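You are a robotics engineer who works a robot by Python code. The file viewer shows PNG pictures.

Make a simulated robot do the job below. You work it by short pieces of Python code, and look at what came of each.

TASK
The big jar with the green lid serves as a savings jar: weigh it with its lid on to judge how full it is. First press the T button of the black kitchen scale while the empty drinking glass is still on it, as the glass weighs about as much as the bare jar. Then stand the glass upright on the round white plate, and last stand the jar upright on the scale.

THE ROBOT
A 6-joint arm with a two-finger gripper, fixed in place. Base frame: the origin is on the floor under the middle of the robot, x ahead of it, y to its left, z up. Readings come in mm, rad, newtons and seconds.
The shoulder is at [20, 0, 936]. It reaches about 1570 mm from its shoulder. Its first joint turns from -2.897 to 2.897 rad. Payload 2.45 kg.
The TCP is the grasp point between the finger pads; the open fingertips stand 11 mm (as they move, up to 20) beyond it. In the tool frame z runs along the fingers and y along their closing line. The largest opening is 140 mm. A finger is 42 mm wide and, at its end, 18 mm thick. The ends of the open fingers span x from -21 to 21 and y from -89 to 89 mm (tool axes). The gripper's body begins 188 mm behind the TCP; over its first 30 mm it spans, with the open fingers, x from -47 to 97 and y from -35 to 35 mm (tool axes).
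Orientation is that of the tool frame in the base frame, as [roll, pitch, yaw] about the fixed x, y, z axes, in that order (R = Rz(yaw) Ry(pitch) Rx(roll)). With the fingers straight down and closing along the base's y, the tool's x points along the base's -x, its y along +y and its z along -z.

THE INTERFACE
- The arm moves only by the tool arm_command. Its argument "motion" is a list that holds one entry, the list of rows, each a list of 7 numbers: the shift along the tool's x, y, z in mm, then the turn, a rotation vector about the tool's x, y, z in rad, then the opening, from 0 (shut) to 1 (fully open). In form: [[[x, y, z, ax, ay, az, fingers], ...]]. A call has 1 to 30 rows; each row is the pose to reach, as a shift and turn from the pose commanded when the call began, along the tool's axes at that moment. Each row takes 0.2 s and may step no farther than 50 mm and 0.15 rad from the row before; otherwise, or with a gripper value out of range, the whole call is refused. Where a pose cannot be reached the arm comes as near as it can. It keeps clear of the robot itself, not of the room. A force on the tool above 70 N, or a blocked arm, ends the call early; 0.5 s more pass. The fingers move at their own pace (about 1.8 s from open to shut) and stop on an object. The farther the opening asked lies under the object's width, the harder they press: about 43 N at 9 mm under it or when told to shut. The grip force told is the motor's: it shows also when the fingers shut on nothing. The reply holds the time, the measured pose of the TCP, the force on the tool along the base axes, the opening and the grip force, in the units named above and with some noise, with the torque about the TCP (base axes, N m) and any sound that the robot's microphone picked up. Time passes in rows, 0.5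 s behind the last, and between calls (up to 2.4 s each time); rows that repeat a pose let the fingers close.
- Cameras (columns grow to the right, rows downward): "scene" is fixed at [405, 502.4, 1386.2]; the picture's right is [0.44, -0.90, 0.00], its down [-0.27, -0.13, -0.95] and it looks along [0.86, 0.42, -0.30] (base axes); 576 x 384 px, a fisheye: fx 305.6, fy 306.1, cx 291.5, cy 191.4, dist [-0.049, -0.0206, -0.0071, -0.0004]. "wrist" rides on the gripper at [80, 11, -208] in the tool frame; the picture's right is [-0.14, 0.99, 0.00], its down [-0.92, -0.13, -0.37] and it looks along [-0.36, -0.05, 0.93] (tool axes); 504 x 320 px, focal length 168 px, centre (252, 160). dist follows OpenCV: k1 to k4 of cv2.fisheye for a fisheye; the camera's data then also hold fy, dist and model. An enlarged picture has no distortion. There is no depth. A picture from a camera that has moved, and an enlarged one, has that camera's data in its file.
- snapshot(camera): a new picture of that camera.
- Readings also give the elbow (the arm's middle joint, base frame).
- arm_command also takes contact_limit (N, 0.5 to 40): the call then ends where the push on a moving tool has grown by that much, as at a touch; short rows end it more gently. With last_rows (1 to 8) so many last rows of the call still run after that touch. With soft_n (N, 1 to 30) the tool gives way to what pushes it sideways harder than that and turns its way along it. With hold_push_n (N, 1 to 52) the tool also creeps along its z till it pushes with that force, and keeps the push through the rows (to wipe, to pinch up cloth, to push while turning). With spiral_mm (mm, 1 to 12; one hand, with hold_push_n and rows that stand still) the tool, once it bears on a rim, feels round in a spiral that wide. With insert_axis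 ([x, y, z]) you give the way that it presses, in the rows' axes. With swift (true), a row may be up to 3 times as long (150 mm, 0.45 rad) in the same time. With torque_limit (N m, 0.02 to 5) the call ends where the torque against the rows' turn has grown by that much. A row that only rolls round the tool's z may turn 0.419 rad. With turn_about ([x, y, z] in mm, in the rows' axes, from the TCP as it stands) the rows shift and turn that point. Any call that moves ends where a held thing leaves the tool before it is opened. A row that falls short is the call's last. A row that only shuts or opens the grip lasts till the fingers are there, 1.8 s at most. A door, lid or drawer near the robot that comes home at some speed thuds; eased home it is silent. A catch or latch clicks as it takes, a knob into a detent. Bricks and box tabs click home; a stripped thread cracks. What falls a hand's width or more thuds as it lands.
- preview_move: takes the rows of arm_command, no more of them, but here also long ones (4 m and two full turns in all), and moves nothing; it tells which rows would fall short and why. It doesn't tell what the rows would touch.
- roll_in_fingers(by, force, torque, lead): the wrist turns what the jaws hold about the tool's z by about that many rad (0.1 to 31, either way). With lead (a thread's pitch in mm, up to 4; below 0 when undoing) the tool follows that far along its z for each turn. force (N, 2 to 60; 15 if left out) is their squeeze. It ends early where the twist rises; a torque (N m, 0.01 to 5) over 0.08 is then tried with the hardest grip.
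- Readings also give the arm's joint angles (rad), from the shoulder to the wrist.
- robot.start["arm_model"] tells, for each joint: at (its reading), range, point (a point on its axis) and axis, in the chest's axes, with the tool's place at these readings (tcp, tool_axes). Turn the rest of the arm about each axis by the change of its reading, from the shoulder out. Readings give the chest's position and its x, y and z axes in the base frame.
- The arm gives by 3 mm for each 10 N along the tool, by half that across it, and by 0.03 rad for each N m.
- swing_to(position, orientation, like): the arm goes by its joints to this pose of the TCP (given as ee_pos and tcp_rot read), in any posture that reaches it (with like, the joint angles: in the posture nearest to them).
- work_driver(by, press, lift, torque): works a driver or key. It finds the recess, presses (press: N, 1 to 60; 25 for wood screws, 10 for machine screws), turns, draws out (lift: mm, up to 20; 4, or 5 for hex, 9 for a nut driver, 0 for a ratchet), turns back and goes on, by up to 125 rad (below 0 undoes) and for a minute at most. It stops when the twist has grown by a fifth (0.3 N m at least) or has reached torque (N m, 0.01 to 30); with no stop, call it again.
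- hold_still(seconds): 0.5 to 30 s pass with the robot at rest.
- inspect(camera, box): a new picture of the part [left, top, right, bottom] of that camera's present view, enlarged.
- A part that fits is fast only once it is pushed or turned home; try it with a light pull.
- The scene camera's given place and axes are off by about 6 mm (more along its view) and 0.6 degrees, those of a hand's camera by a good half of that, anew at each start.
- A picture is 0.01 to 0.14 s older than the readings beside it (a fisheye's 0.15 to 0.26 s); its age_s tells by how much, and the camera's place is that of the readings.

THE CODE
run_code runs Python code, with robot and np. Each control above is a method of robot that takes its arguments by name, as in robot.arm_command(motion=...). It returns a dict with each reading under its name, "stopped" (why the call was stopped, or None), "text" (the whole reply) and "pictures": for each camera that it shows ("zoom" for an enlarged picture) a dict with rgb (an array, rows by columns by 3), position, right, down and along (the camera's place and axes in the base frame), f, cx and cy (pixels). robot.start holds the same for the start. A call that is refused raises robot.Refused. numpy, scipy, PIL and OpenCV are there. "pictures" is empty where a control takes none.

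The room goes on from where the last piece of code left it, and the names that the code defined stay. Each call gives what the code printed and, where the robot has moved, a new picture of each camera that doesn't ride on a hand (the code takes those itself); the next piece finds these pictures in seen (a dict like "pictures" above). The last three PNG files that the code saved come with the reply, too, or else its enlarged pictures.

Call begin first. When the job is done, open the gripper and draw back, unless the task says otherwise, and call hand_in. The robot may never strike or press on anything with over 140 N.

Request:
begin()

```text
The code runs in /workdir/runs/start0.
time: 0.0
ee_pos: [451.8, 681.9, 1138.9]
tcp_rot: [3.141, 0.002, -3.142]
force: [0.8, 0.8, 0.7]
torque: [0.02, 0.03, 0.02]
width: 139.9
grip_force: 0.1
joint angles: [-1.007, 0.325, 0.0, 1.564, 0.0, 1.253, 1.005]
elbow: [165.3, 228.9, 1584.0]
chest position: [1.3, 0.7, 936.3]
chest axes: [[1.0, -0.0004, -0.0001], [0.0004, 1.0, -0.0001], [0.0001, 0.0001, 1.0]]
at 0 s; pictures: scene
```

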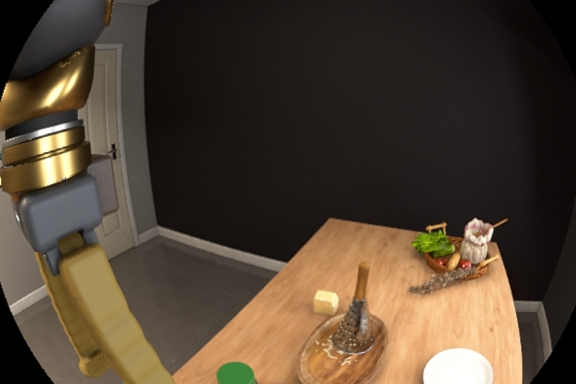

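```python
import numpy as np, cv2
from PIL import Image
print({k:(v if k!='pictures' else list(v)) for k,v in robot.start.items()})
r=robot.snapshot(camera='wrist')
print(r['text'])
p=r['pictures']['wrist']
print({k:v for k,v in p.items() if k!='rgb'})
print({k:v for k,v in robot.start['pictures']['scene'].items() if k!='rgb'})
Image.fromarray(p['rgb']).resize((1008,640),Image.LANCZOS).save('w.png')
```

```text
{'stopped': None, 'text': 'time: 0.0\nee_pos: [451.8, 681.9, 1138.9]\ntcp_rot: [3.141, 0.002, -3.142]\nforce: [0.8, 0.8, 0.7]\ntorque: [0.02, 0.03, 0.02]\nwidth: 139.9\ngrip_force: 0.1\njoint angles: [-1.007, 0.325, 0.0, 1.564, 0.0, 1.253, 1.005]\nelbow: [165.3, 228.9, 1584.0]\nchest position: [1.3, 0.7, 936.3]\nchest axes: [[1.0, -0.0004, -0.0001], [0.0004, 1.0, -0.0001], [0.0001, 0.0001, 1.0]]', 'time': 0.0, 'ee_pos': [451.8, 681.9, 1138.9], 'tcp_rot': [3.141, 0.002, -3.142], 'force': [0.8, 0.8, 0.7], 'torque': [0.02, 0.03, 0.02], 'width': 139.9, 'grip_force': 0.1, 'joint angles': [-1.007, 0.325, 0.0, 1.564, 0.0, 1.253, 1.005], 'elbow': [165.3, 228.9, 1584.0], 'chest position': [1.3, 0.7, 936.3], 'chest axes': [[1.0, -0.0004, -0.0001], [0.0004, 1.0, -0.0001], [0.0001, 0.0001, 1.0]], 'pictures': ['scene', 'wrist'], 'arm_model': {'at': [-1.00618, 0.32393, 0.0, 1.56347, 0.00087, 1.25297, 1.00601], 'range': [[-2.86234, 2.86234], [-1.46608, 2.05949], [0.0, 0.0], [0.03491, 2.56563], [-2.86234, 2.86234], [-2.00713, 2.00713], [-3.00197, 3.00197]], 'point': [[20.0, -0.1, -216.9], [19.9, -0.1, 0.3], [55.7, 56.3, 199.3], [163.5, 226.6, 648.6], [261.0, 380.5, 639.5], [451.2, 680.8, 523.1], [451.2, 680.9, 453.1]], 'axis': [[0.0001, 0.0001, -1.0], [-0.8448, 0.535, 0.0], [0.0, 0.0, 0.0], [-0.8448, 0.535, 0.0], [0.5085, 0.8029, -0.3112], [-0.8447, 0.5352, 0.0008], [0.0, 0.0015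, -1.0]], 'slides': [False, False, False, False, False, False, False], 'tcp': [451.2, 681.3, 203.1], 'tool_axes': [[-1.0, 0.0, 0.0], [0.0, 1.0, 0.0015], [0.0, 0.0015, -1.0]]}}
taken
{'position': array([ 371.1,  692. , 1346.5]), 'right': array([0.1388, 0.9903, 0.0026]), 'down': array([ 0.9206, -0.1301,  0.368 ]), 'along': array([ 0.3648, -0.0487, -0.9298]), 'f': 167.6, 'cx': 252.0, 'cy': 160.0, 'age_s': 0.031}
{'position': array([ 405. ,  502.4, 1386.2]), 'right': array([ 0.4388, -0.8986,  0.    ]), 'down': array([-0.2733, -0.1335, -0.9526]), 'along': array([ 0.856 ,  0.418 , -0.3041]), 'f': 305.6, 'cx': 291.5, 'cy': 191.4, 'fy': 306.1, 'dist': array([-0.049 , -0.0206, -0.0071, -0.0004]), 'model': 'fisheye', 'age_s': 0.206}
at 0 s; pictures: w.png
```

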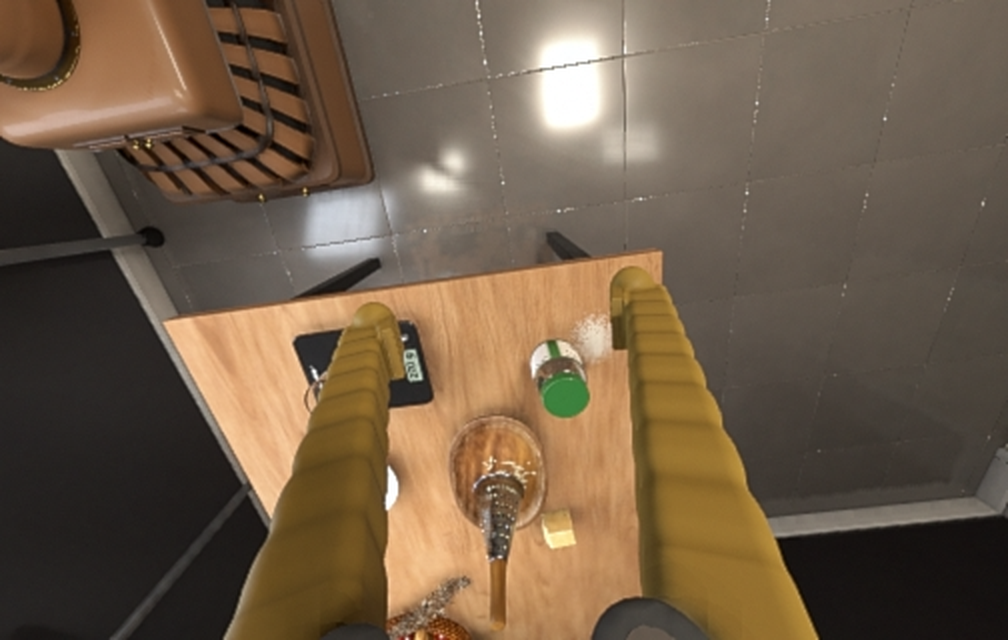

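```python
from scipy.spatial.transform import Rotation as Rot
def show(p,name,s=1):
    im=Image.fromarray(p['rgb'])
    if s!=1: im=im.resize((int(im.width*s),int(im.height*s)),Image.LANCZOS)
    im.save(name)
def ray(p,u,v):
    x=(u-p['cx'])/p['f']; y=(v-p['cy'])/p.get('fy',p['f'])
    if p.get('model')=='fisheye':
        q=cv2.fisheye.undistortPoints(np.array([[[x,y]]],float),np.eye(3),np.array(p['dist'],float))[0,0]; x,y=q
    d=np.array(p['along'])+x*np.array(p['right'])+y*np.array(p['down'])
    return np.array(p['position'],float), d/np.linalg.norm(d)
def onz(p,u,v,z):
    o,d=ray(p,u,v); return o+d*(z-o[2])/d[2]
def proj(p,X):
    X=np.array(X,float)-p['position']
    x=X@p['right']/(X@p['along']); y=X@p['down']/(X@p['along'])
    if p.get('model')=='fisheye':
        x,y=cv2.fisheye.distortPoints(np.array([[[x,y]]],float),np.eye(3),np.array(p['dist'],float))[0,0]
    return np.array([p['cx']+p['f']*x,p['cy']+p.get('fy',p['f'])*y])
def tri(obs):
    A=np.zeros((3,3));b=np.zeros(3)
    for p,u,v in obs:
        o,d=ray(p,u,v); M=np.eye(3)-np.outer(d,d); A+=M; b+=M@o
    X=np.linalg.solve(A,b)
    return X,[np.round(proj(p,X)-[u,v],1) for p,u,v in obs]
W0=p; S0=robot.start['pictures']['scene']
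z=robot.inspect(camera='wrist',box=[130,130,340,270])
Z0=z['pictures']['zoom'];print(Z0['rgb'].shape,{k:v for k,v in Z0.items() if k!='rgb'})
show(Z0,'z0.png')
z=robot.inspect(camera='scene',box=[200,200,540,384])
Z1=z['pictures']['zoom'];print(Z1['rgb'].shape,{k:v for k,v in Z1.items() if k!='rgb'})
show(Z1,'z1.png')
print(tri([(W0,282,198),(S0,236,374)]))
print(tri([(W0,280,265),(S0,326,300)]))
```

```text
(320, 504, 3) {'position': array([ 371.1,  692. , 1346.5]), 'right': array([0.1388, 0.9903, 0.0026]), 'down': array([ 0.9206, -0.1301,  0.368 ]), 'along': array([ 0.3648, -0.0487, -0.9298]), 'f': 383.1, 'cx': 290.9, 'cy': 68.6, 'age_s': 0.031}
(576, 576, 3) {'position': array([ 405. ,  502.4, 1386.2]), 'right': array([ 0.4388, -0.8986,  0.    ]), 'down': array([-0.2733, -0.1335, -0.9526]), 'along': array([ 0.856 ,  0.418 , -0.3041]), 'f': 228.5, 'cx': 85.9, 'cy': 85.9, 'age_s': 0.206}
(array([665.53707012, 740.90995152, 932.62998989]), [array([0.2, 0.5]), array([-0.1,  0.7])])
(array([1070.17384993,  717.54160171,  840.15640339]), [array([-0., -0.]), array([0., 0.])])
at 0 s; pictures: z0.png, z1.png
```

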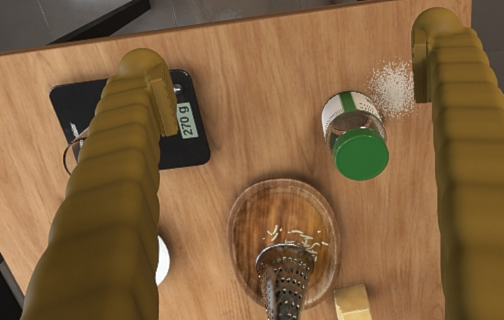

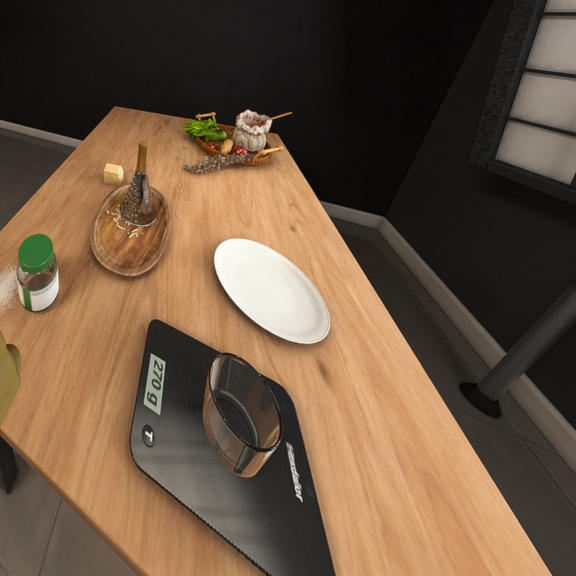

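```python
np.set_printoptions(precision=3,suppress=True)
print('display',tri([(Z0,184,121),(Z1,155,384)]))
print('T',tri([(Z0,179,88),(Z1,148,436)]))
print('corner',tri([(Z0,209,163),(Z1,152,320)]))
print('lid',tri([(Z0,361,155),(Z1,36,251)]))
print('grater tip',tri([(W0,249,313),(Z1,143,145)]))
print('table corner',onz(W0,82,160,800),onz(W0,330,124,800))
for nm,uv in dict(plate=(272,290),glassrim=(245,400),tablecorner=(115,107),tc2=(280,135)).items(): print(nm,onz(Z1,*uv,800))
def state(r):
    global LAST
    LAST=r
    return np.array(r['ee_pos'],float), Rot.from_euler('xyz',r['tcp_rot'])
CP,CR=state(robot.start); GR=1.0
def brief(r):
    print('t',r.get('time'),'pos',r['ee_pos'],'rot',r['tcp_rot'],'F',r['force'],'T',r['torque'],'w',r['width'],'gf',r['grip_force'],'stop',r['stopped'])
    ex=[l for l in r['text'].split('\n') if not l.split(':')[0] in ('time','ee_pos','tcp_rot','force','torque','width','grip_force','joint angles','elbow','chest position','chest axes')]
    if ex: print('   ',ex)
def rows_to(P,R,g,step=30,rstep=0.1,hold=0,P0=None,R0=None):
    P0=CP if P0 is None else P0; R0=CR if R0 is None else R0
    d=R0.inv().apply(np.array(P,float)-P0); rv=(R0.inv()*R).as_rotvec()
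    n=max(1,int(np.ceil(np.linalg.norm(d)/step)),int(np.ceil(np.linalg.norm(rv)/rstep)))
    rows=[[*map(float,d*i/n),*map(float,rv*i/n),float(g)] for i in range(1,n+1)]
    return rows+[rows[-1]]*hold
def move(P=None,R=None,g=None,step=30,rstep=0.1,hold=0,quiet=False,**kw):
    global CP,CR,GR
    P=CP.copy() if P is None else np.array(P,float); R=CR if R is None else R; g=GR if g is None else g
    while True:
        rows=rows_to(P,R,g,step,rstep,hold)
        n=len(rows)
        part=rows[:30]
        r=robot.arm_command(motion=[part],**kw); GR=g
        mp,mr=state(r)
        if r['stopped']:
            CP,CR=mp,mr; break
        l=np.array(part[-1]); CP=CP+CR.apply(l[:3]); CR=CR*Rot.from_rotvec(l[3:6])
        if n-hold<=30: break
    if not quiet or r['stopped']: brief(r)
    return r
def down(yaw=0,tilt=0):
    # fingers down; yaw about base z; tilt about the tool y
    return Rot.from_euler('z',yaw,degrees=True)*Rot.from_euler('xyz',[np.pi,0,np.pi])*Rot.from_euler('y',tilt,degrees=True)
def snap(cam='wrist'):
    return robot.snapshot(camera=cam)['pictures'][cam]
def zoom(cam,box):
    return robot.inspect(camera=cam,box=[int(b) for b in box])['pictures']['zoom']
```

```text
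display (array([631.656, 492.866, 835.699]), [array([-0.4, -1. ]), array([-0. , -1.6])])
T (array([584.705, 492.694, 819.25 ]), [array([-0.2, -0.5]), array([ 0., -1.])])
corner (array([712.469, 512.394, 831.744]), [array([-0.6, -1.6]), array([-0.1, -2. ])])
lid (array([666.825, 742.905, 926.271]), [array([-0.3, -0.7]), array([ 0.1, -0.6])])
grater tip (array([ 952.81 ,  600.703, 1054.378]), [array([-0.6, -2. ]), array([-0.2, -1.8])])
table corner [502.393  74.732 800.   ] [496.74  930.705 800.   ]
plate [896.941 282.583 800.   ]
glassrim [690.494 360.283 800.   ]
tablecorner [1730.679  937.842  800.   ]
tc2 [1753.014   71.496  800.   ]
at 0 s; pictures: none, as the robot has not moved
```

```python
r=move([620,430,1110],down(0),step=25)
W1=snap(); show(W1,'w.png',2)
Z2=zoom('wrist',[180,110,330,260]); show(Z2,'z.png',2)
```

```text
t 3.2 pos [620.3, 428.8, 1109.9] rot [3.141, 0.002, -3.142] F [0.5, -0.3, 0.6] T [-0.02, -0.02, -0.02] w 139.9 gf 0.1 stop None
    ["joints allow a turn about the tool's z of: [2.269, -3.491]"]
at 3 s; pictures: scene, w.png, z.png
```

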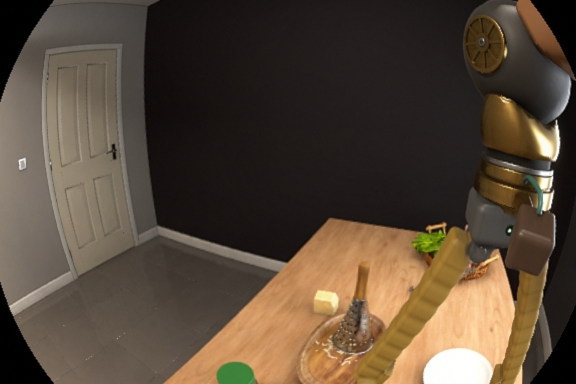

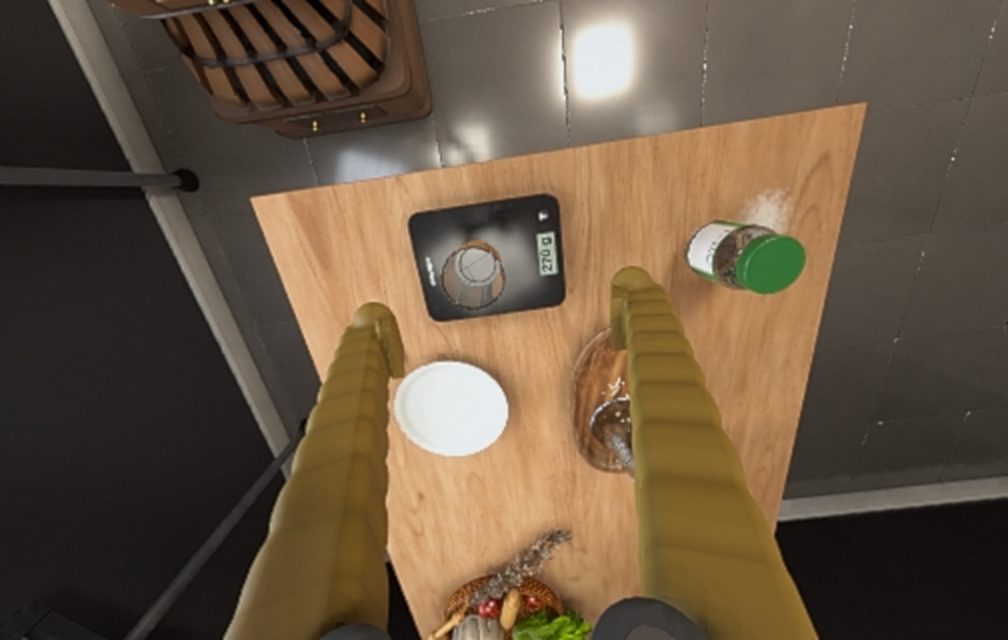

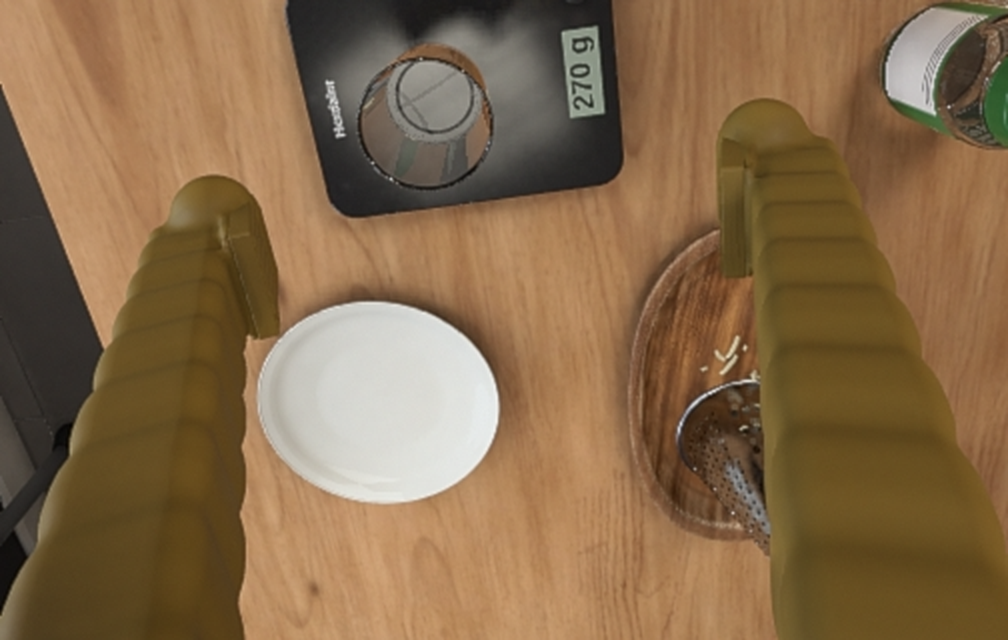

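```python
A1=zoom('wrist',[190,90,300,160]); show(A1,'a.png',2)
A2=zoom('wrist',[320,85,430,155]); show(A2,'b.png',2)
A3=zoom('wrist',[170,170,280,240]); show(A3,'c.png',2)
print(A1['f'],A1['cx'],A1['cy'])
```

```text
766.3 284.0 320.0
at 3 s; pictures: a.png, b.png, c.png
```

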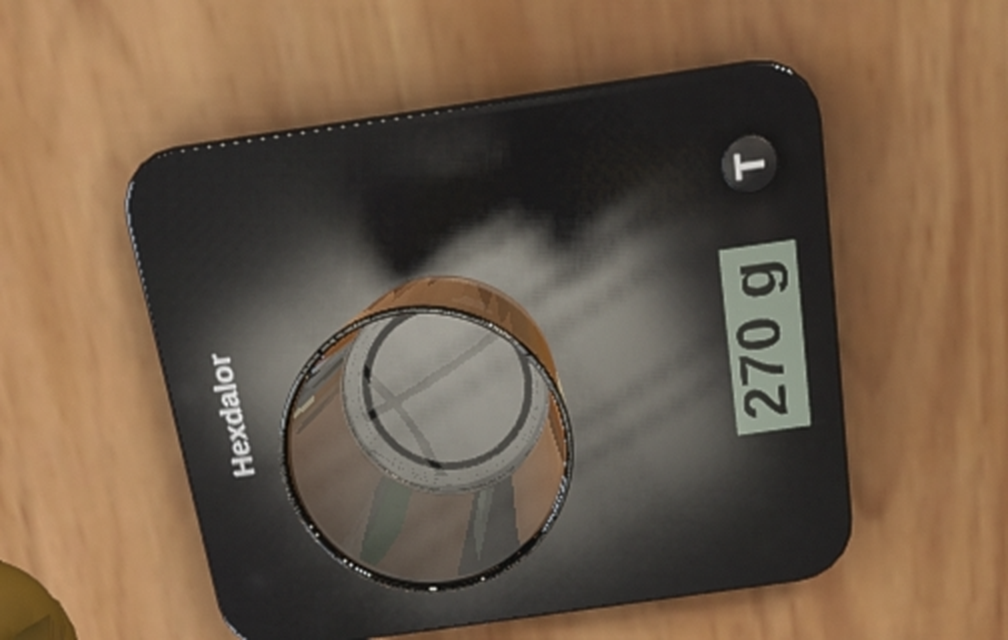

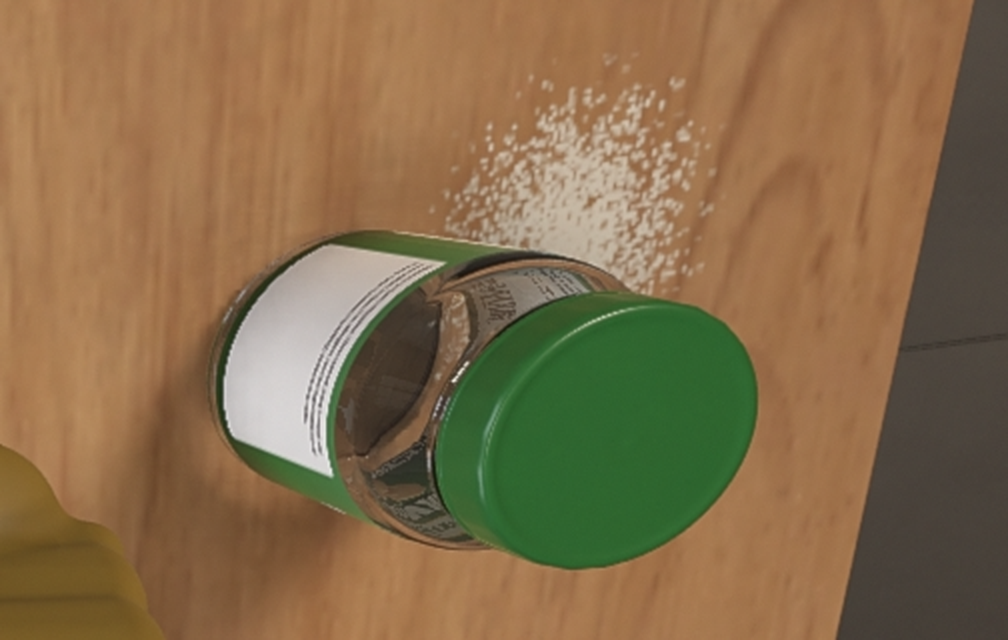

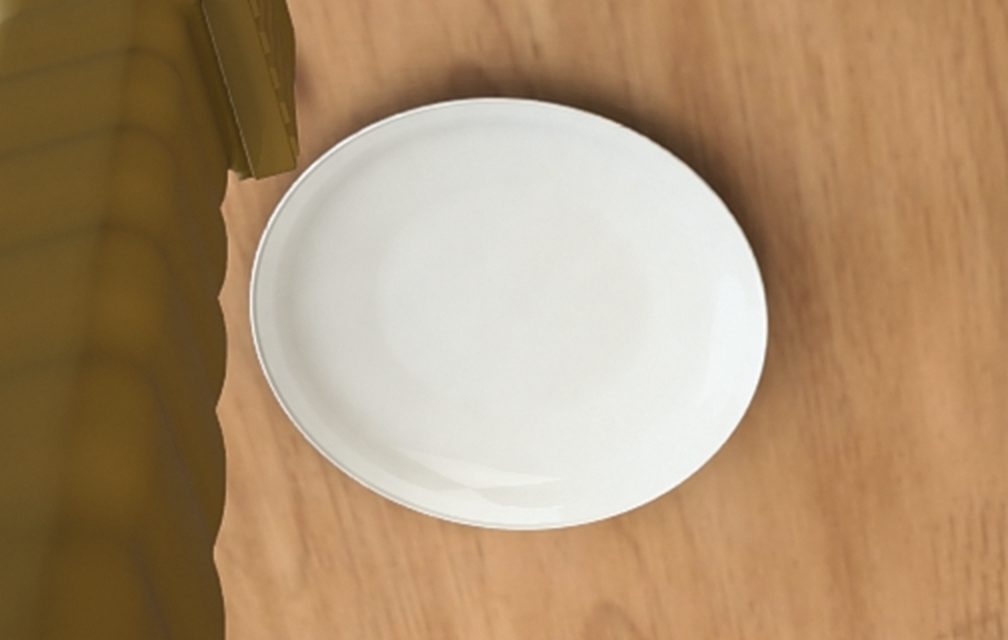

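```python
def look(X,half=55,name=None,s=2):
    w=snap(); u,v=proj(w,X); hh=half*320/504
    u=np.clip(u,half,504-half); v=np.clip(v,hh,320-hh)
    z=zoom('wrist',[round(u-half),round(v-hh),round(u+half),round(v+hh)])
    if name: show(z,name,s)
    return z
r=move([620,640,1110],step=25)
B1=look([630,420,830],55,'a.png')
B2=look([660,742,880],55,'b.png')
B3=look([897,350,800],55,'c.png')
```

```text
t 5.5 pos [617.2, 639.6, 1109.6] rot [-3.14, 0.0, 3.141] F [-0.7, 1.5, 0.4] T [0.03, -0.03, 0.0] w 139.9 gf 0.0 stop None
    ["joints allow a turn about the tool's z of: [2.094, -3.84]"]
at 6 s; pictures: scene, a.png, b.png, c.png
```

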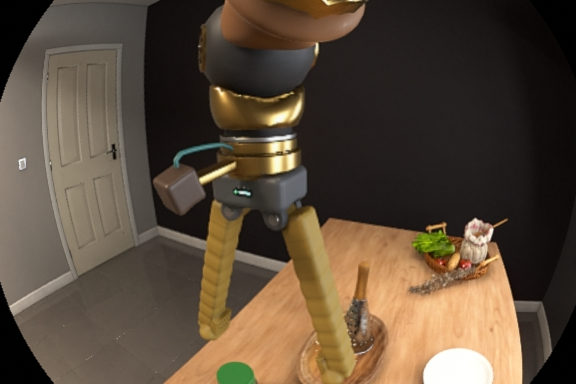

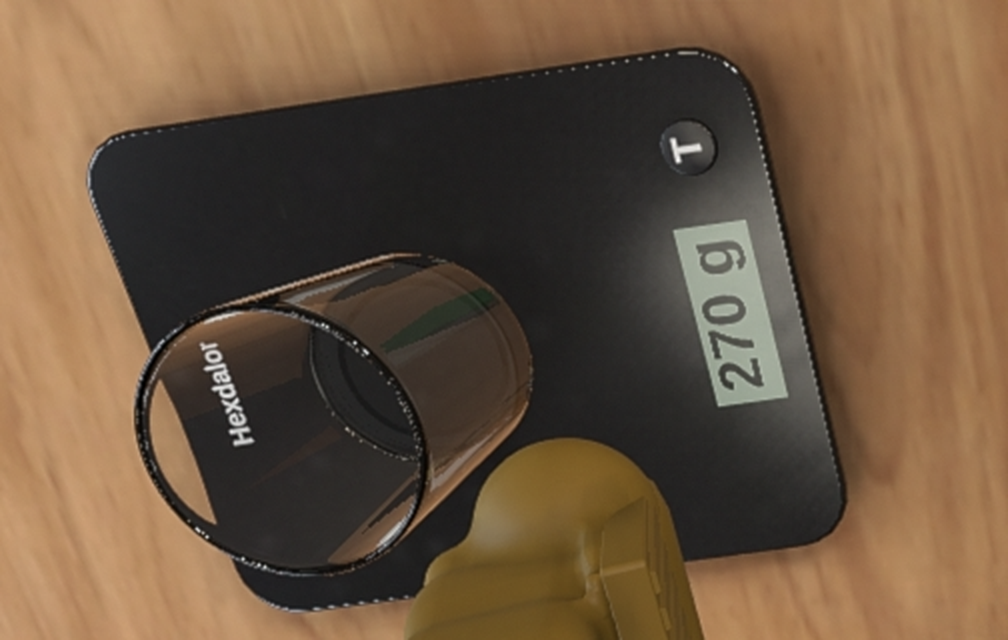

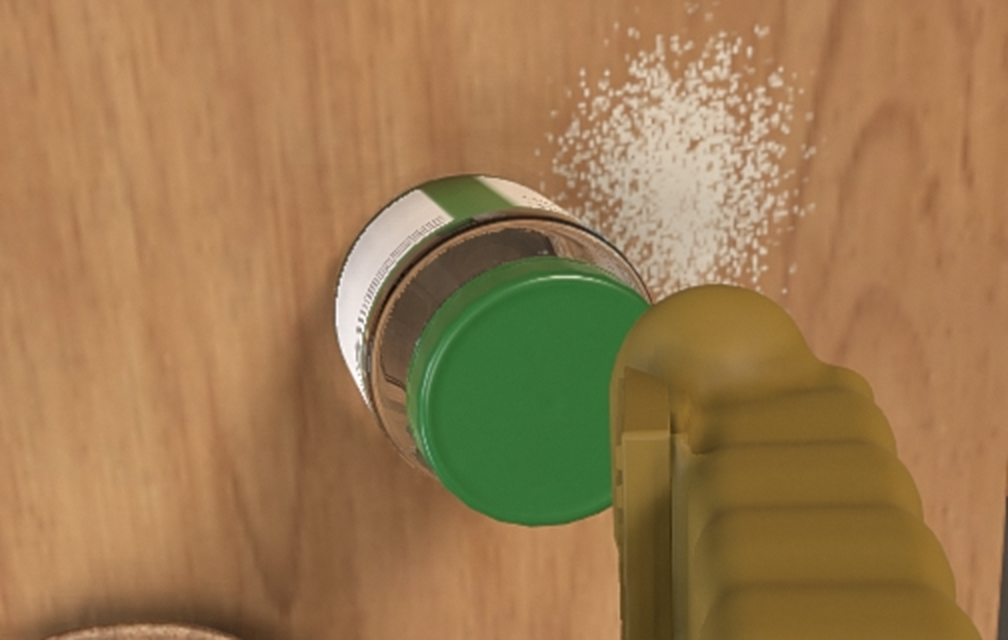

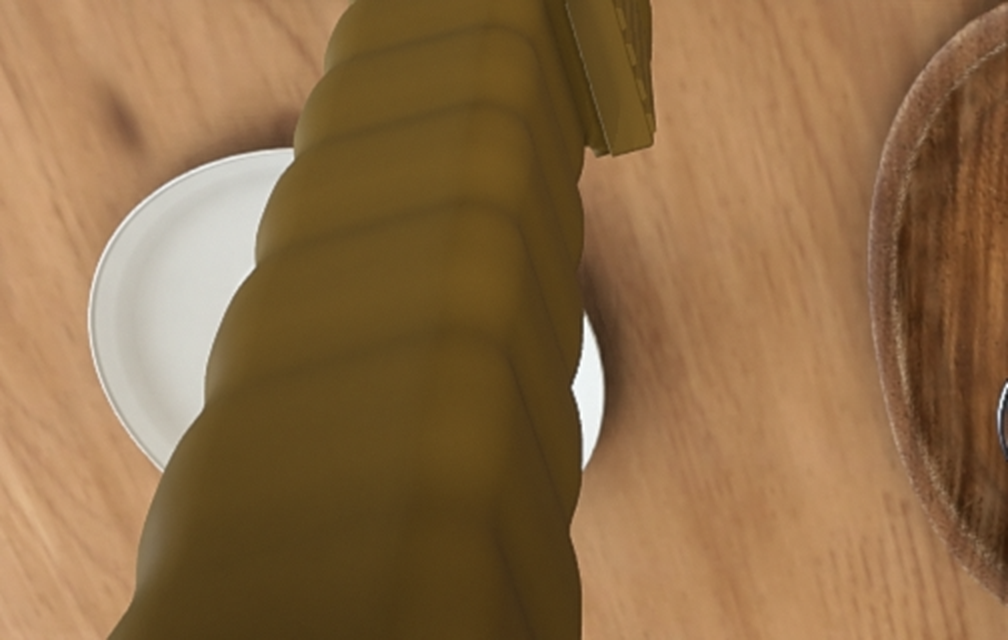

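```python
def tri2(obs): return tri([(p,u/2,v/2) for p,u,v in obs])
print('T',tri2([(A1,749,163),(B1,688,147)]))
for a,b in [((719,250),(673,230)),((795,239),(745,220)),((811,425),(788,398)),((738,436),(718,407))]:
    print('disp',tri2([(A1,*a),(B1,*b)]))
print('H',tri2([(A1,243,470),(B1,243,439)]))
print('rim',tri2([(A1,427,449),(B1,282,440)]))
print('lid',tri2([(A2,622,437),(B2,551,398)]))
print('grain',tri2([(A2,433,211),(B2,539,152)]),tri2([(A2,677,82),(B2,761,32)]))
from scipy.optimize import least_squares
def fitcircle(views,x0):
    def f(x):
        o=[]
        for p,pts in views:
            for u,v in pts:
                X=onz(p,u/2,v/2,x[2]); o.append(np.hypot(*(X[:2]-x[:2]))-x[3])
        return o
    s=least_squares(f,x0); return s.x,np.std(s.fun)
print(fitcircle([(A1,[(281,440),(420,307),(574,455),(433,591),(320,350),(530,555),(520,343),(318,540)]),(B1,[(135,410),(250,302),(429,470),(320,577),(175,520),(380,360)])],[640,400,910,40]))
print(fitcircle([(A3,[(250,305),(495,97),(768,320),(525,530),(320,157),(690,168),(690,474),(330,464)]),(B3,[(88,315),(290,148),(605,390),(163,470),(130,211)])],[890,350,820,90]))
```

```text
T (array([584.624, 491.219, 824.629]), [array([0.1, 1.2]), array([-0.2, -1. ])])
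disp (array([609.609, 479.498, 823.636]), [array([0.1, 1.2]), array([-0.2, -1.1])])
disp (array([609.528, 503.442, 824.112]), [array([0.1, 1.3]), array([-0.2, -1.2])])
disp (array([669.615, 503.681, 824.433]), [array([0.1, 1.3]), array([-0.2, -1.2])])
disp (array([669.738, 479.59 , 824.404]), [array([0.1, 1. ]), array([-0.1, -0.8])])
H (array([659.162, 315.413, 822.276]), [array([0.1, 0.9]), array([-0.1, -0.8])])
rim (array([638.036, 389.056, 915.286]), [array([0.2, 1.3]), array([-0.2, -1.2])])
lid (array([667.163, 742.365, 932.568]), [array([0., 1.]), array([-0.2, -1. ])])
grain (array([625.912, 772.878, 801.533]), [array([-0.1,  1. ]), array([-0.1, -0.9])]) (array([597.351, 844.976, 800.911]), [array([-0.2,  2. ]), array([-0.1, -1.9])])
(array([639.003, 389.245, 917.01 ,  39.583]), np.float64(0.8036893758237993))
(array([890.606, 298.624, 827.823,  99.596]), np.float64(0.4997504749098775))
at 6 s; pictures: none, as the robot has not moved
```

```python
r=move([640,600,1160],g=0,step=25,hold=8)
s=snap('scene')
u,v=proj(s,[640,600,1150]);print(u,v)
z=zoom('scene',[u-50,v-60,u+50,v+40]);show(z,'a.png',1.5);SF=z
w=snap();show(w,'w.png',2)
print(r['text'])
```

```text
t 7.8 pos [639.4, 599.9, 1158.8] rot [3.138, -0.001, -3.141] F [-0.1, 0.8, 0.0] T [0.0, 0.0, -0.03] w 0.0 gf 32.9 stop None
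    ['mean force: [-0.14, -0.01, 0.14]', "joints allow a turn about the tool's z of: [2.094, -3.665]"]
305.3751175465657 324.61032049911364
time: 7.8
ee_pos: [639.4, 599.9, 1158.8]
tcp_rot: [3.138, -0.001, -3.141]
force: [-0.1, 0.8, 0.0]
mean force: [-0.14, -0.01, 0.14]
torque: [0.0, 0.0, -0.03]
width: 0.0
grip_force: 32.9
joint angles: [-0.768, 0.398, 0.0, 1.412, 0.003, 1.328, 0.768]
elbow: [247.4, 218.4, 1564.0]
joints allow a turn about the tool's z of: [2.094, -3.665]
chest position: [1.4, 0.7, 936.3]
chest axes: [[1.0, -0.0004, -0.0001], [0.0004, 1.0, -0.0001], [0.0001, 0.0001, 1.0]]
at 8 s; pictures: scene, a.png, w.png
```

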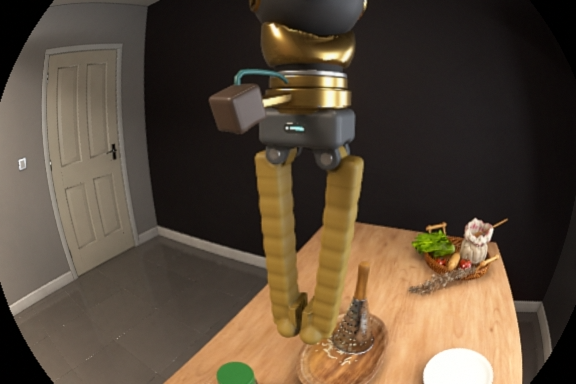

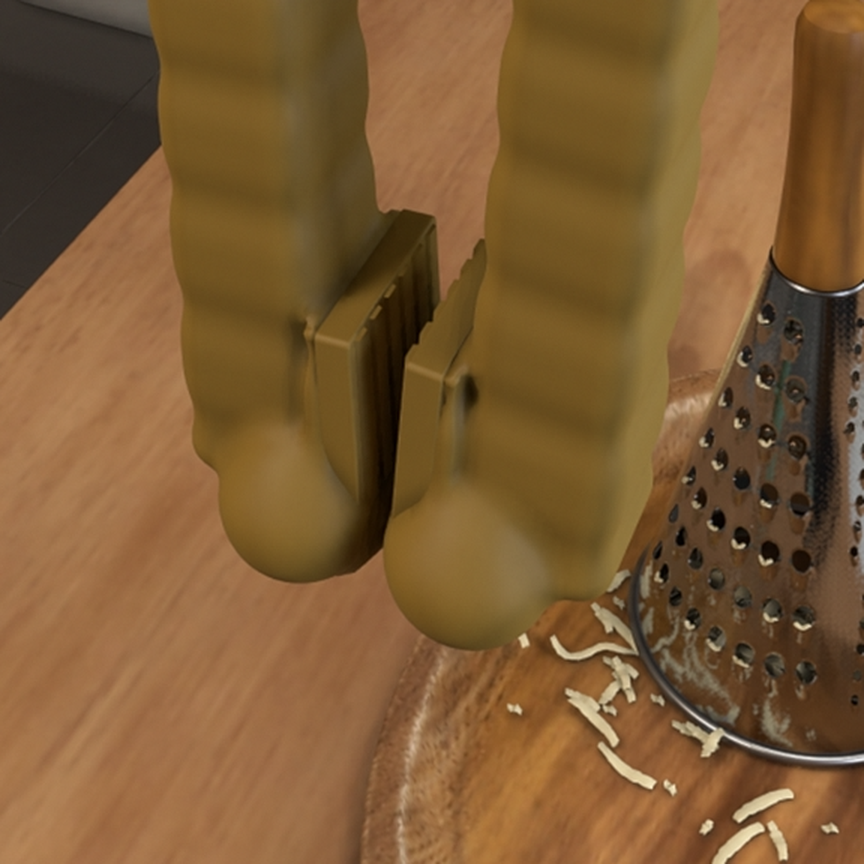

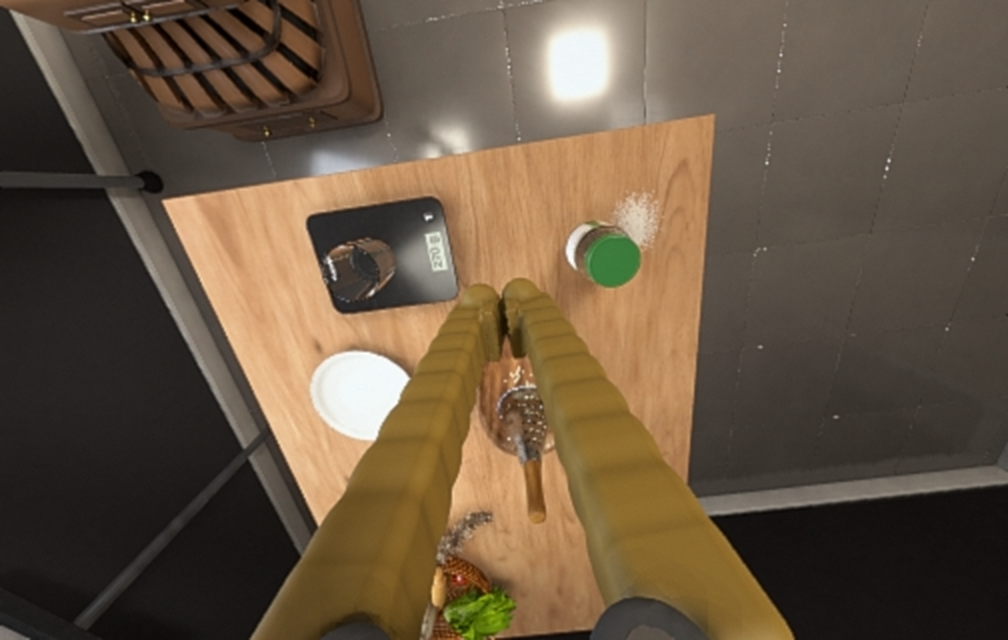

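```python
r=move([585,520,1050],g=40/140,step=25,hold=3)
r=move([585,520,960],step=20,hold=3)
C1=look([590,490,825],70,'a.png')
r=move([585,520,880],step=15,hold=3)
C2=look([590,500,825],70,'b.png')
w=snap();show(w,'w.png',2)
for c in (C1,C2): print(proj(c,[584.6,491.2,824.6])*2)
```

```text
t 9.7 pos [583.5, 520.6, 1050.3] rot [3.138, -0.001, -3.141] F [-0.2, 1.1, 0.0] T [0.03, -0.01, -0.02] w 40.0 gf 0.0 stop None
    ['mean force: [0.21, -0.27, -0.4]', "joints allow a turn about the tool's z of: [2.269, -3.665]"]
t 11.4 pos [585.1, 520.6, 959.8] rot [3.139, -0.002, -3.141] F [-0.3, -0.3, 0.5] T [-0.03, -0.01, 0.06] w 40.0 gf 0.0 stop None
    ['mean force: [-0.04, 0.19, -0.41]', "joints allow a turn about the tool's z of: [2.269, -3.665]"]
t 13.3 pos [584.0, 519.8, 879.6] rot [3.139, -0.002, -3.141] F [0.5, -0.8, 0.2] T [-0.01, -0.02, -0.04] w 40.0 gf 0.1 stop None
    ['mean force: [-0.33, -0.21, -0.25]', "joints allow a turn about the tool's z of: [2.269, -3.665]"]
[507.045 299.456]
[465.182 301.708]
at 13 s; pictures: scene, a.png, b.png, w.png
```

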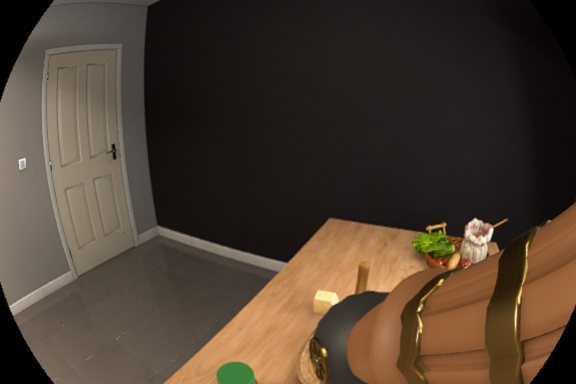

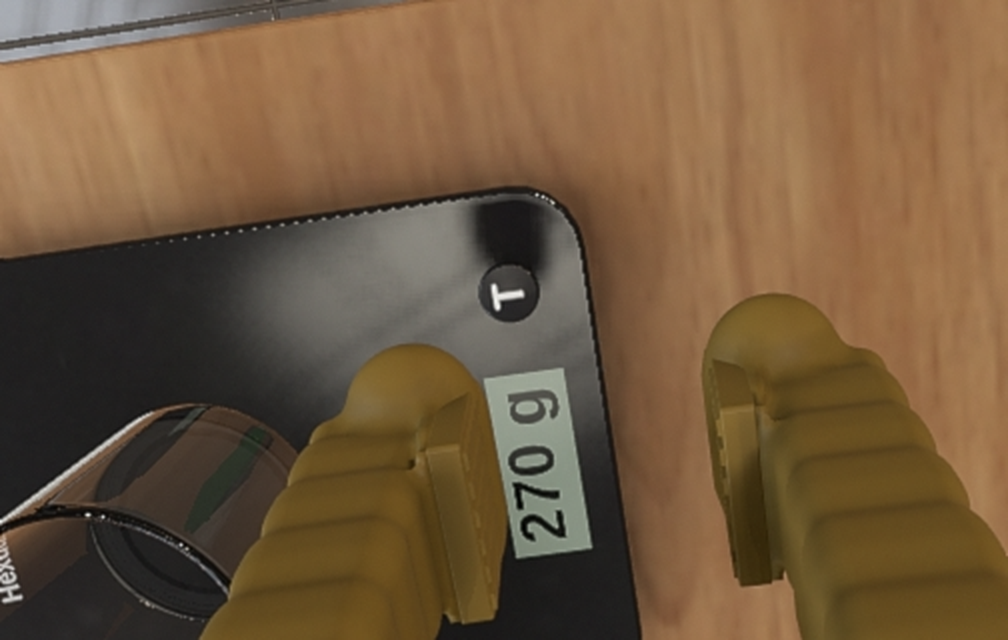

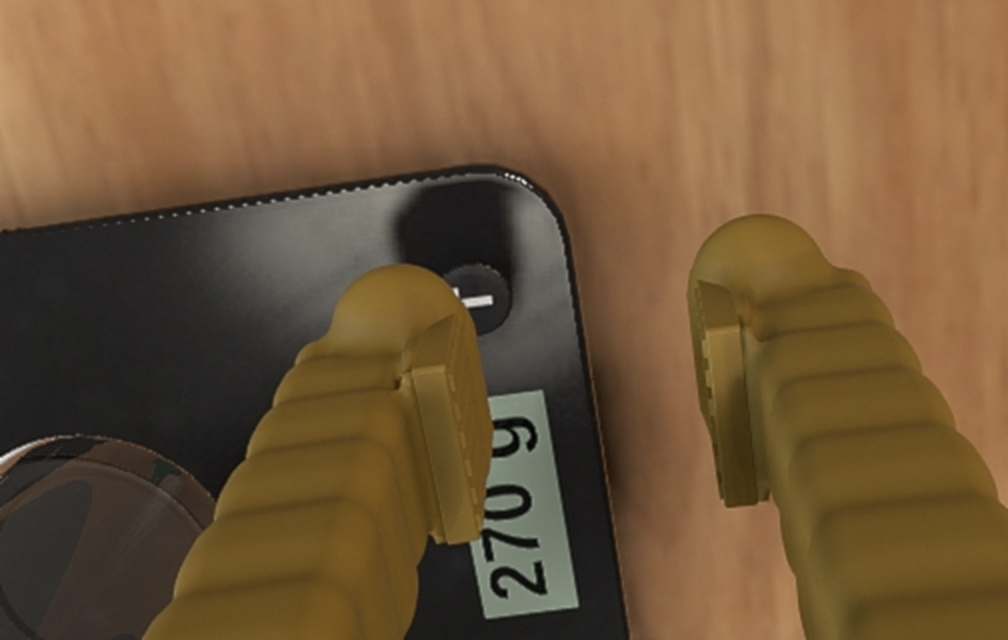

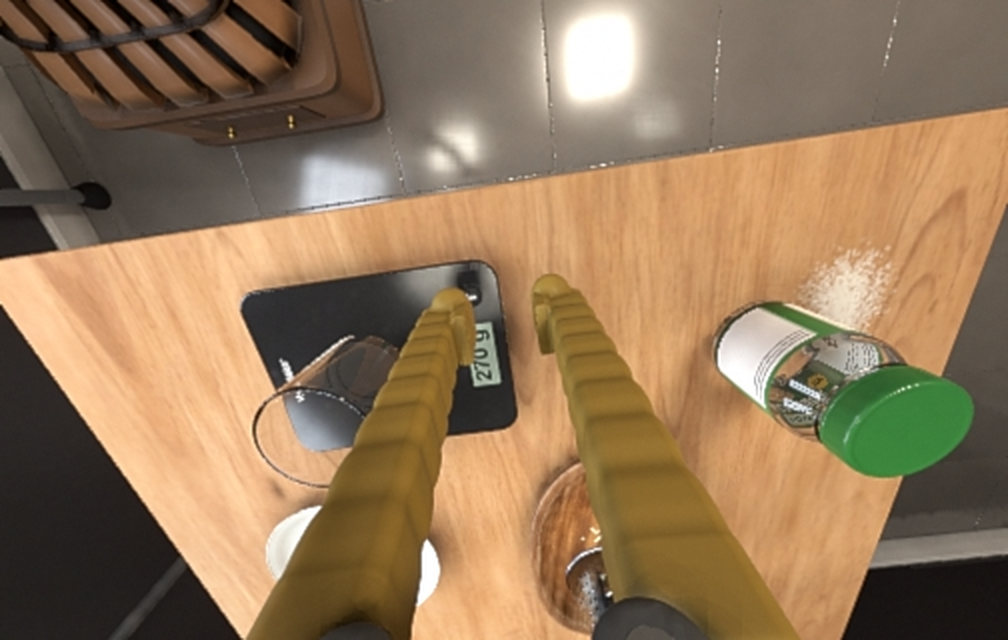

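```python
print(tri2([(A1,749,163),(B1,688,147),(C1,509,293),(C2,475,300)]))
print(onz(C1,509/2,293/2,825),onz(C2,475/2,300/2,825))
tz=879.6
for nm,uv in dict(L=(400,330),R=(756,280)).items():
    for dz in (5,10): print(nm,dz,onz(C2,uv[0]/2,uv[1]/2,tz-dz)-np.array([584,519.8,tz]))
J1=look([666,742,870],80,'a.png')
```

```text
(array([584.377, 491.869, 823.278]), [array([0.9, 0.5]), array([ 1.3, -1.9]), array([0.3, 2.2]), array([-3.3, -0.7])])
[582.669 492.135 825.   ] [584.376 493.55  825.   ]
L 5 [-10.853 -34.166  -5.   ]
L 10 [ -9.243 -35.211 -10.   ]
R 5 [-11.403  32.325  -5.   ]
R 10 [ -9.806  32.847 -10.   ]
at 13 s; pictures: a.png
```

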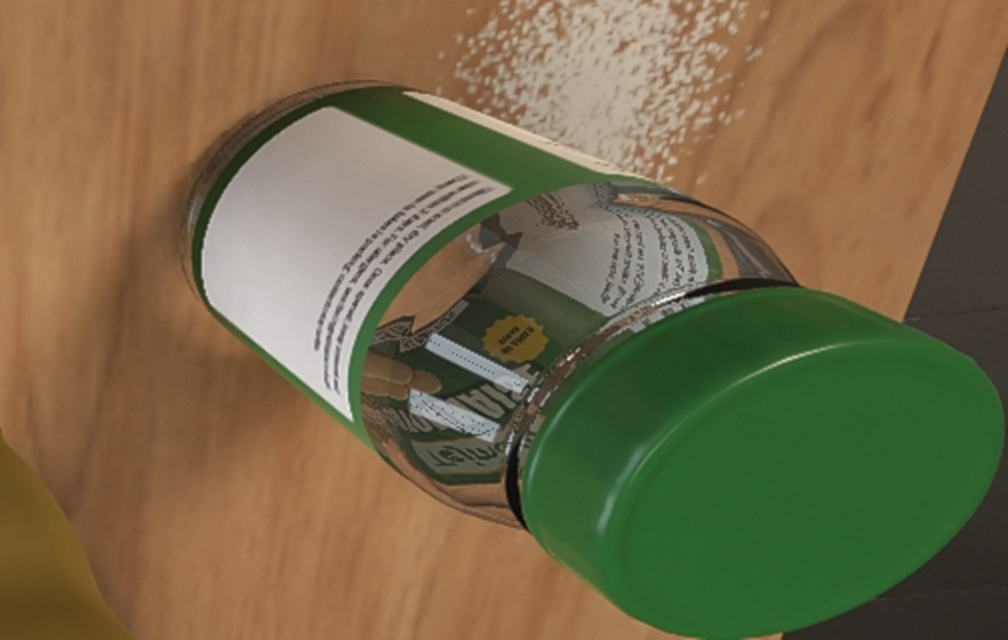

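```python
r=move([584,525.5,858],step=10,hold=3)
D1=look([590,500,825],60,'a.png')
def press(depth,limit,step=2.0,back=(6,14)):
    global CP,CR
    n=int(np.ceil(depth/step))
    rows=[[0,0,depth*i/n,0,0,0,GR] for i in range(1,n+1)]
    rows+=[[0,0,depth-b,0,0,0,GR] for b in back]
    r=robot.arm_command(motion=[rows],contact_limit=limit,last_rows=len(back))
    CP,_=state(r); print(r['text']); return r
r=press(22,5,1.5)
D2=look([600,500,825],60,'b.png')
```

```text
t 14.6 pos [584.0, 526.8, 857.7] rot [3.139, -0.001, -3.141] F [0.1, 0.6, -0.1] T [0.0, -0.03, -0.03] w 40.0 gf 0.1 stop None
    ['mean force: [0.24, 0.19, -0.17]', "joints allow a turn about the tool's z of: [2.269, -3.665]"]
time: 18.9
ee_pos: [583.7, 525.2, 846.0]
tcp_rot: [3.14, 0.001, -3.141]
force: [0.3, -0.1, 0.2]
torque: [0.04, -0.02, 0.0]
width: 40.0
grip_force: 0.0
joint angles: [-0.75, 0.471, 0.0, 1.923, 0.003, 0.745, 0.749]
elbow: [283.2, 243.8, 1536.2]
joints allow a turn about the tool's z of: [2.269, -3.665]
a touch in row 16; it went on from row 17
chest position: [1.4, 0.7, 936.3]
chest axes: [[1.0, -0.0004, -0.0001], [0.0004, 1.0, -0.0001], [0.0001, 0.0001, 1.0]]
heard: click
at 19 s; pictures: scene, a.png, b.png
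```

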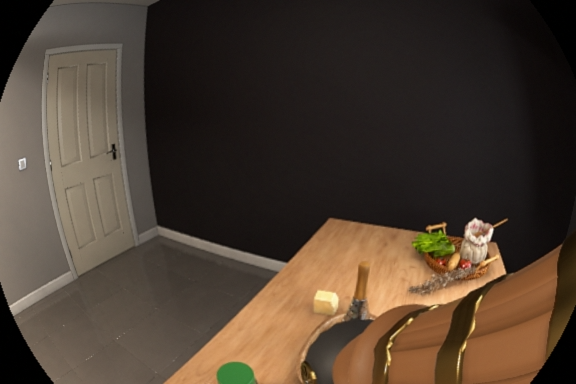

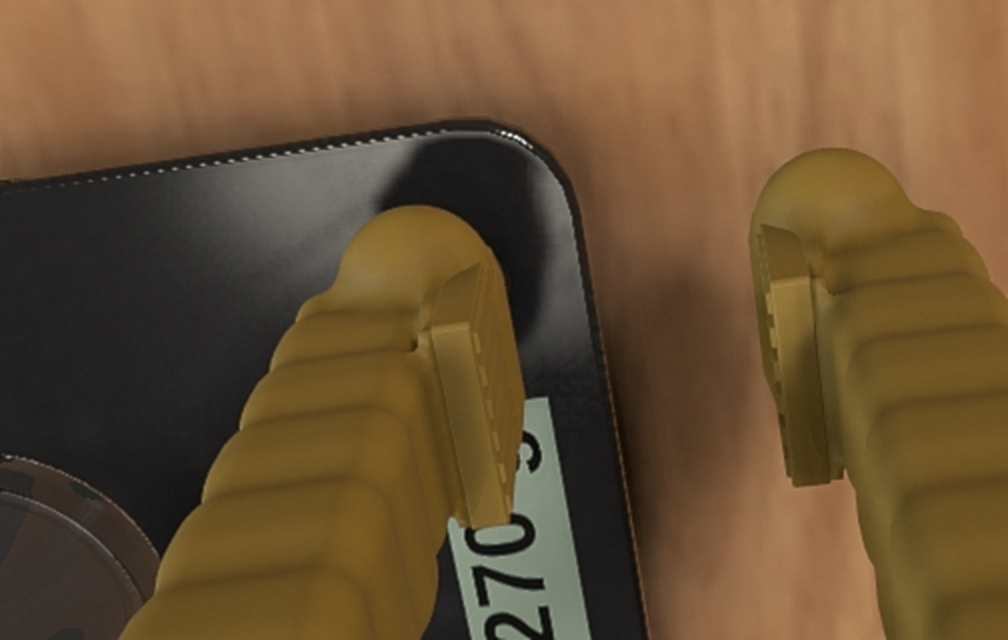

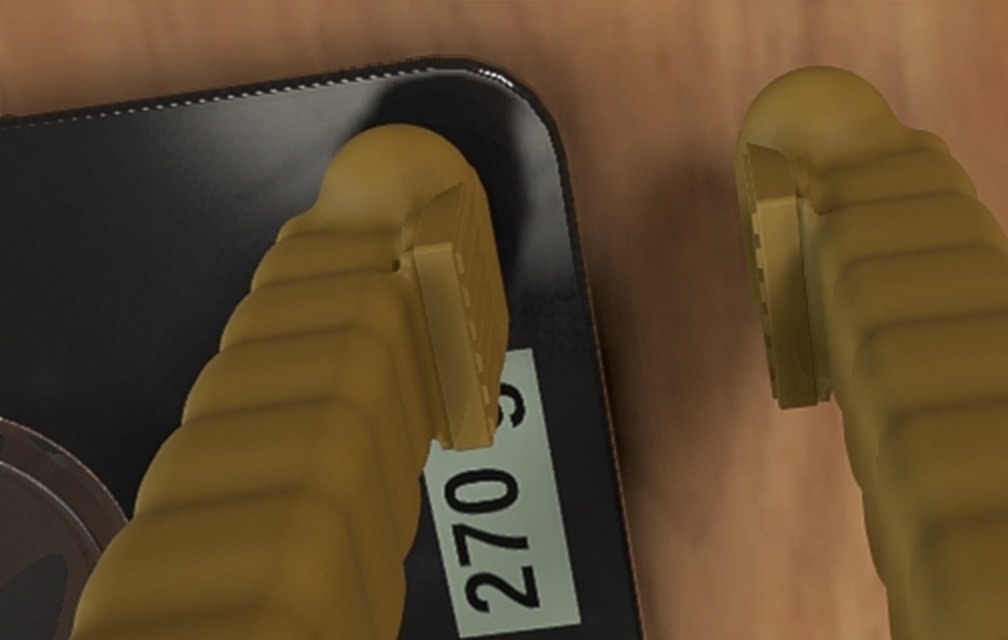

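```python
r=move([584,525.5,900],step=15,hold=3)
r=robot.hold_still(seconds=1.5); brief(r)
D3=look([620,480,825],70,'a.png')
```

```text
t 20.3 pos [584.2, 525.9, 900.3] rot [3.14, 0.001, -3.141] F [0.8, -0.2, 0.1] T [-0.04, 0.01, 0.01] w 40.0 gf 0.1 stop None
    ['mean force: [-0.29, 0.12, -0.14]', "joints allow a turn about the tool's z of: [2.269, -3.665]"]
t 21.8 pos [584.1, 525.9, 900.2] rot [3.14, 0.0, -3.141] F [-0.4, 0.5, -0.1] T [0.0, 0.02, -0.05] w 40.0 gf 0.0 stop None
    ['mean force: [0.11, 0.09, -0.04]']
at 22 s; pictures: scene, a.png
```

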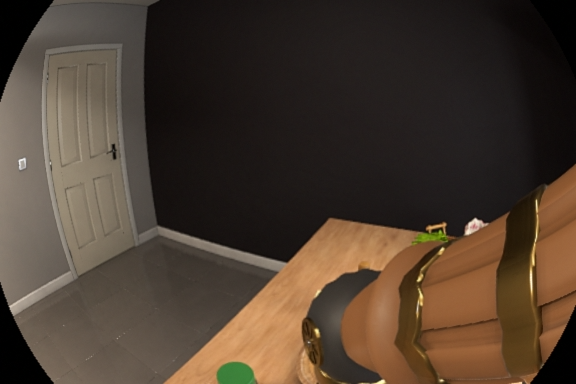

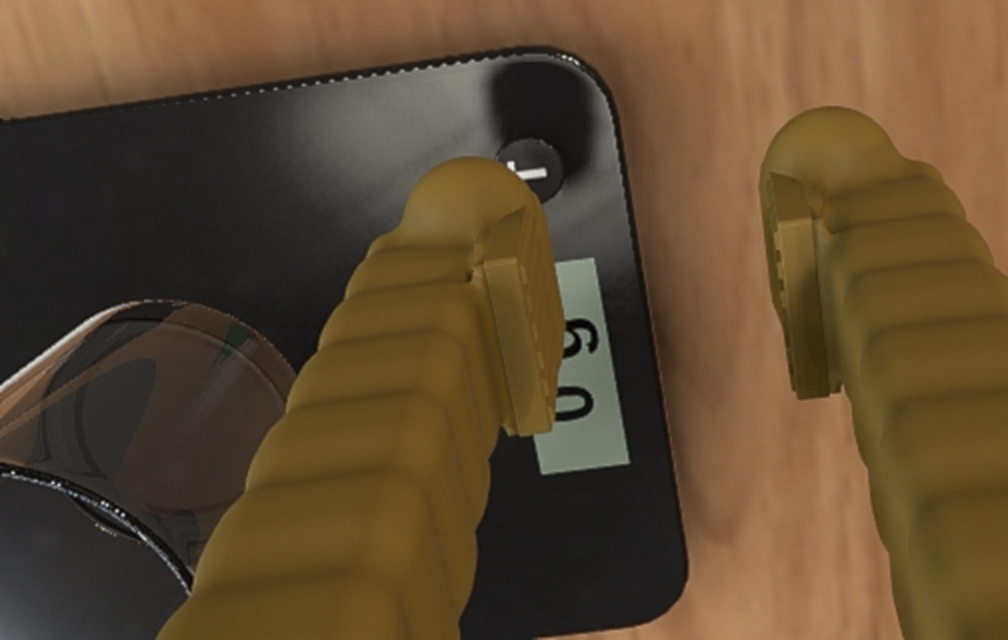

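```python
r=move([584,525.5,1000],step=25)
r=move([639,389,1000],g=1,step=20,hold=4)
G1=look([639,400,870],70,'a.png')
r=move([639,389,950],step=15,hold=3)
G2=look([639,400,870],80,'b.png')
w=snap();show(w,'w.png',2)
```

```text
t 23.2 pos [583.3, 527.1, 1001.1] rot [3.14, 0.001, -3.141] F [0.5, -0.9, -0.3] T [-0.02, -0.01, -0.03] w 40.0 gf 0.0 stop None
    ["joints allow a turn about the tool's z of: [2.269, -3.665]"]
t 25.7 pos [638.4, 388.7, 999.0] rot [-3.141, 0.0, 3.142] F [0.1, 0.9, 0.7] T [-0.03, -0.04, 0.0] w 139.5 gf 0.1 stop None
    ['mean force: [0.28, -0.02, 0.09]', "joints allow a turn about the tool's z of: [2.443, -3.491]"]
t 27.2 pos [638.4, 389.3, 951.2] rot [-3.141, 0.0, 3.142] F [0.0, -0.1, 0.3] T [-0.01, -0.01, -0.01] w 139.5 gf 0.1 stop None
    ['mean force: [0.06, 0.35, -0.26]', "joints allow a turn about the tool's z of: [2.443, -3.491]"]
at 27 s; pictures: scene, a.png, b.png, w.png
```

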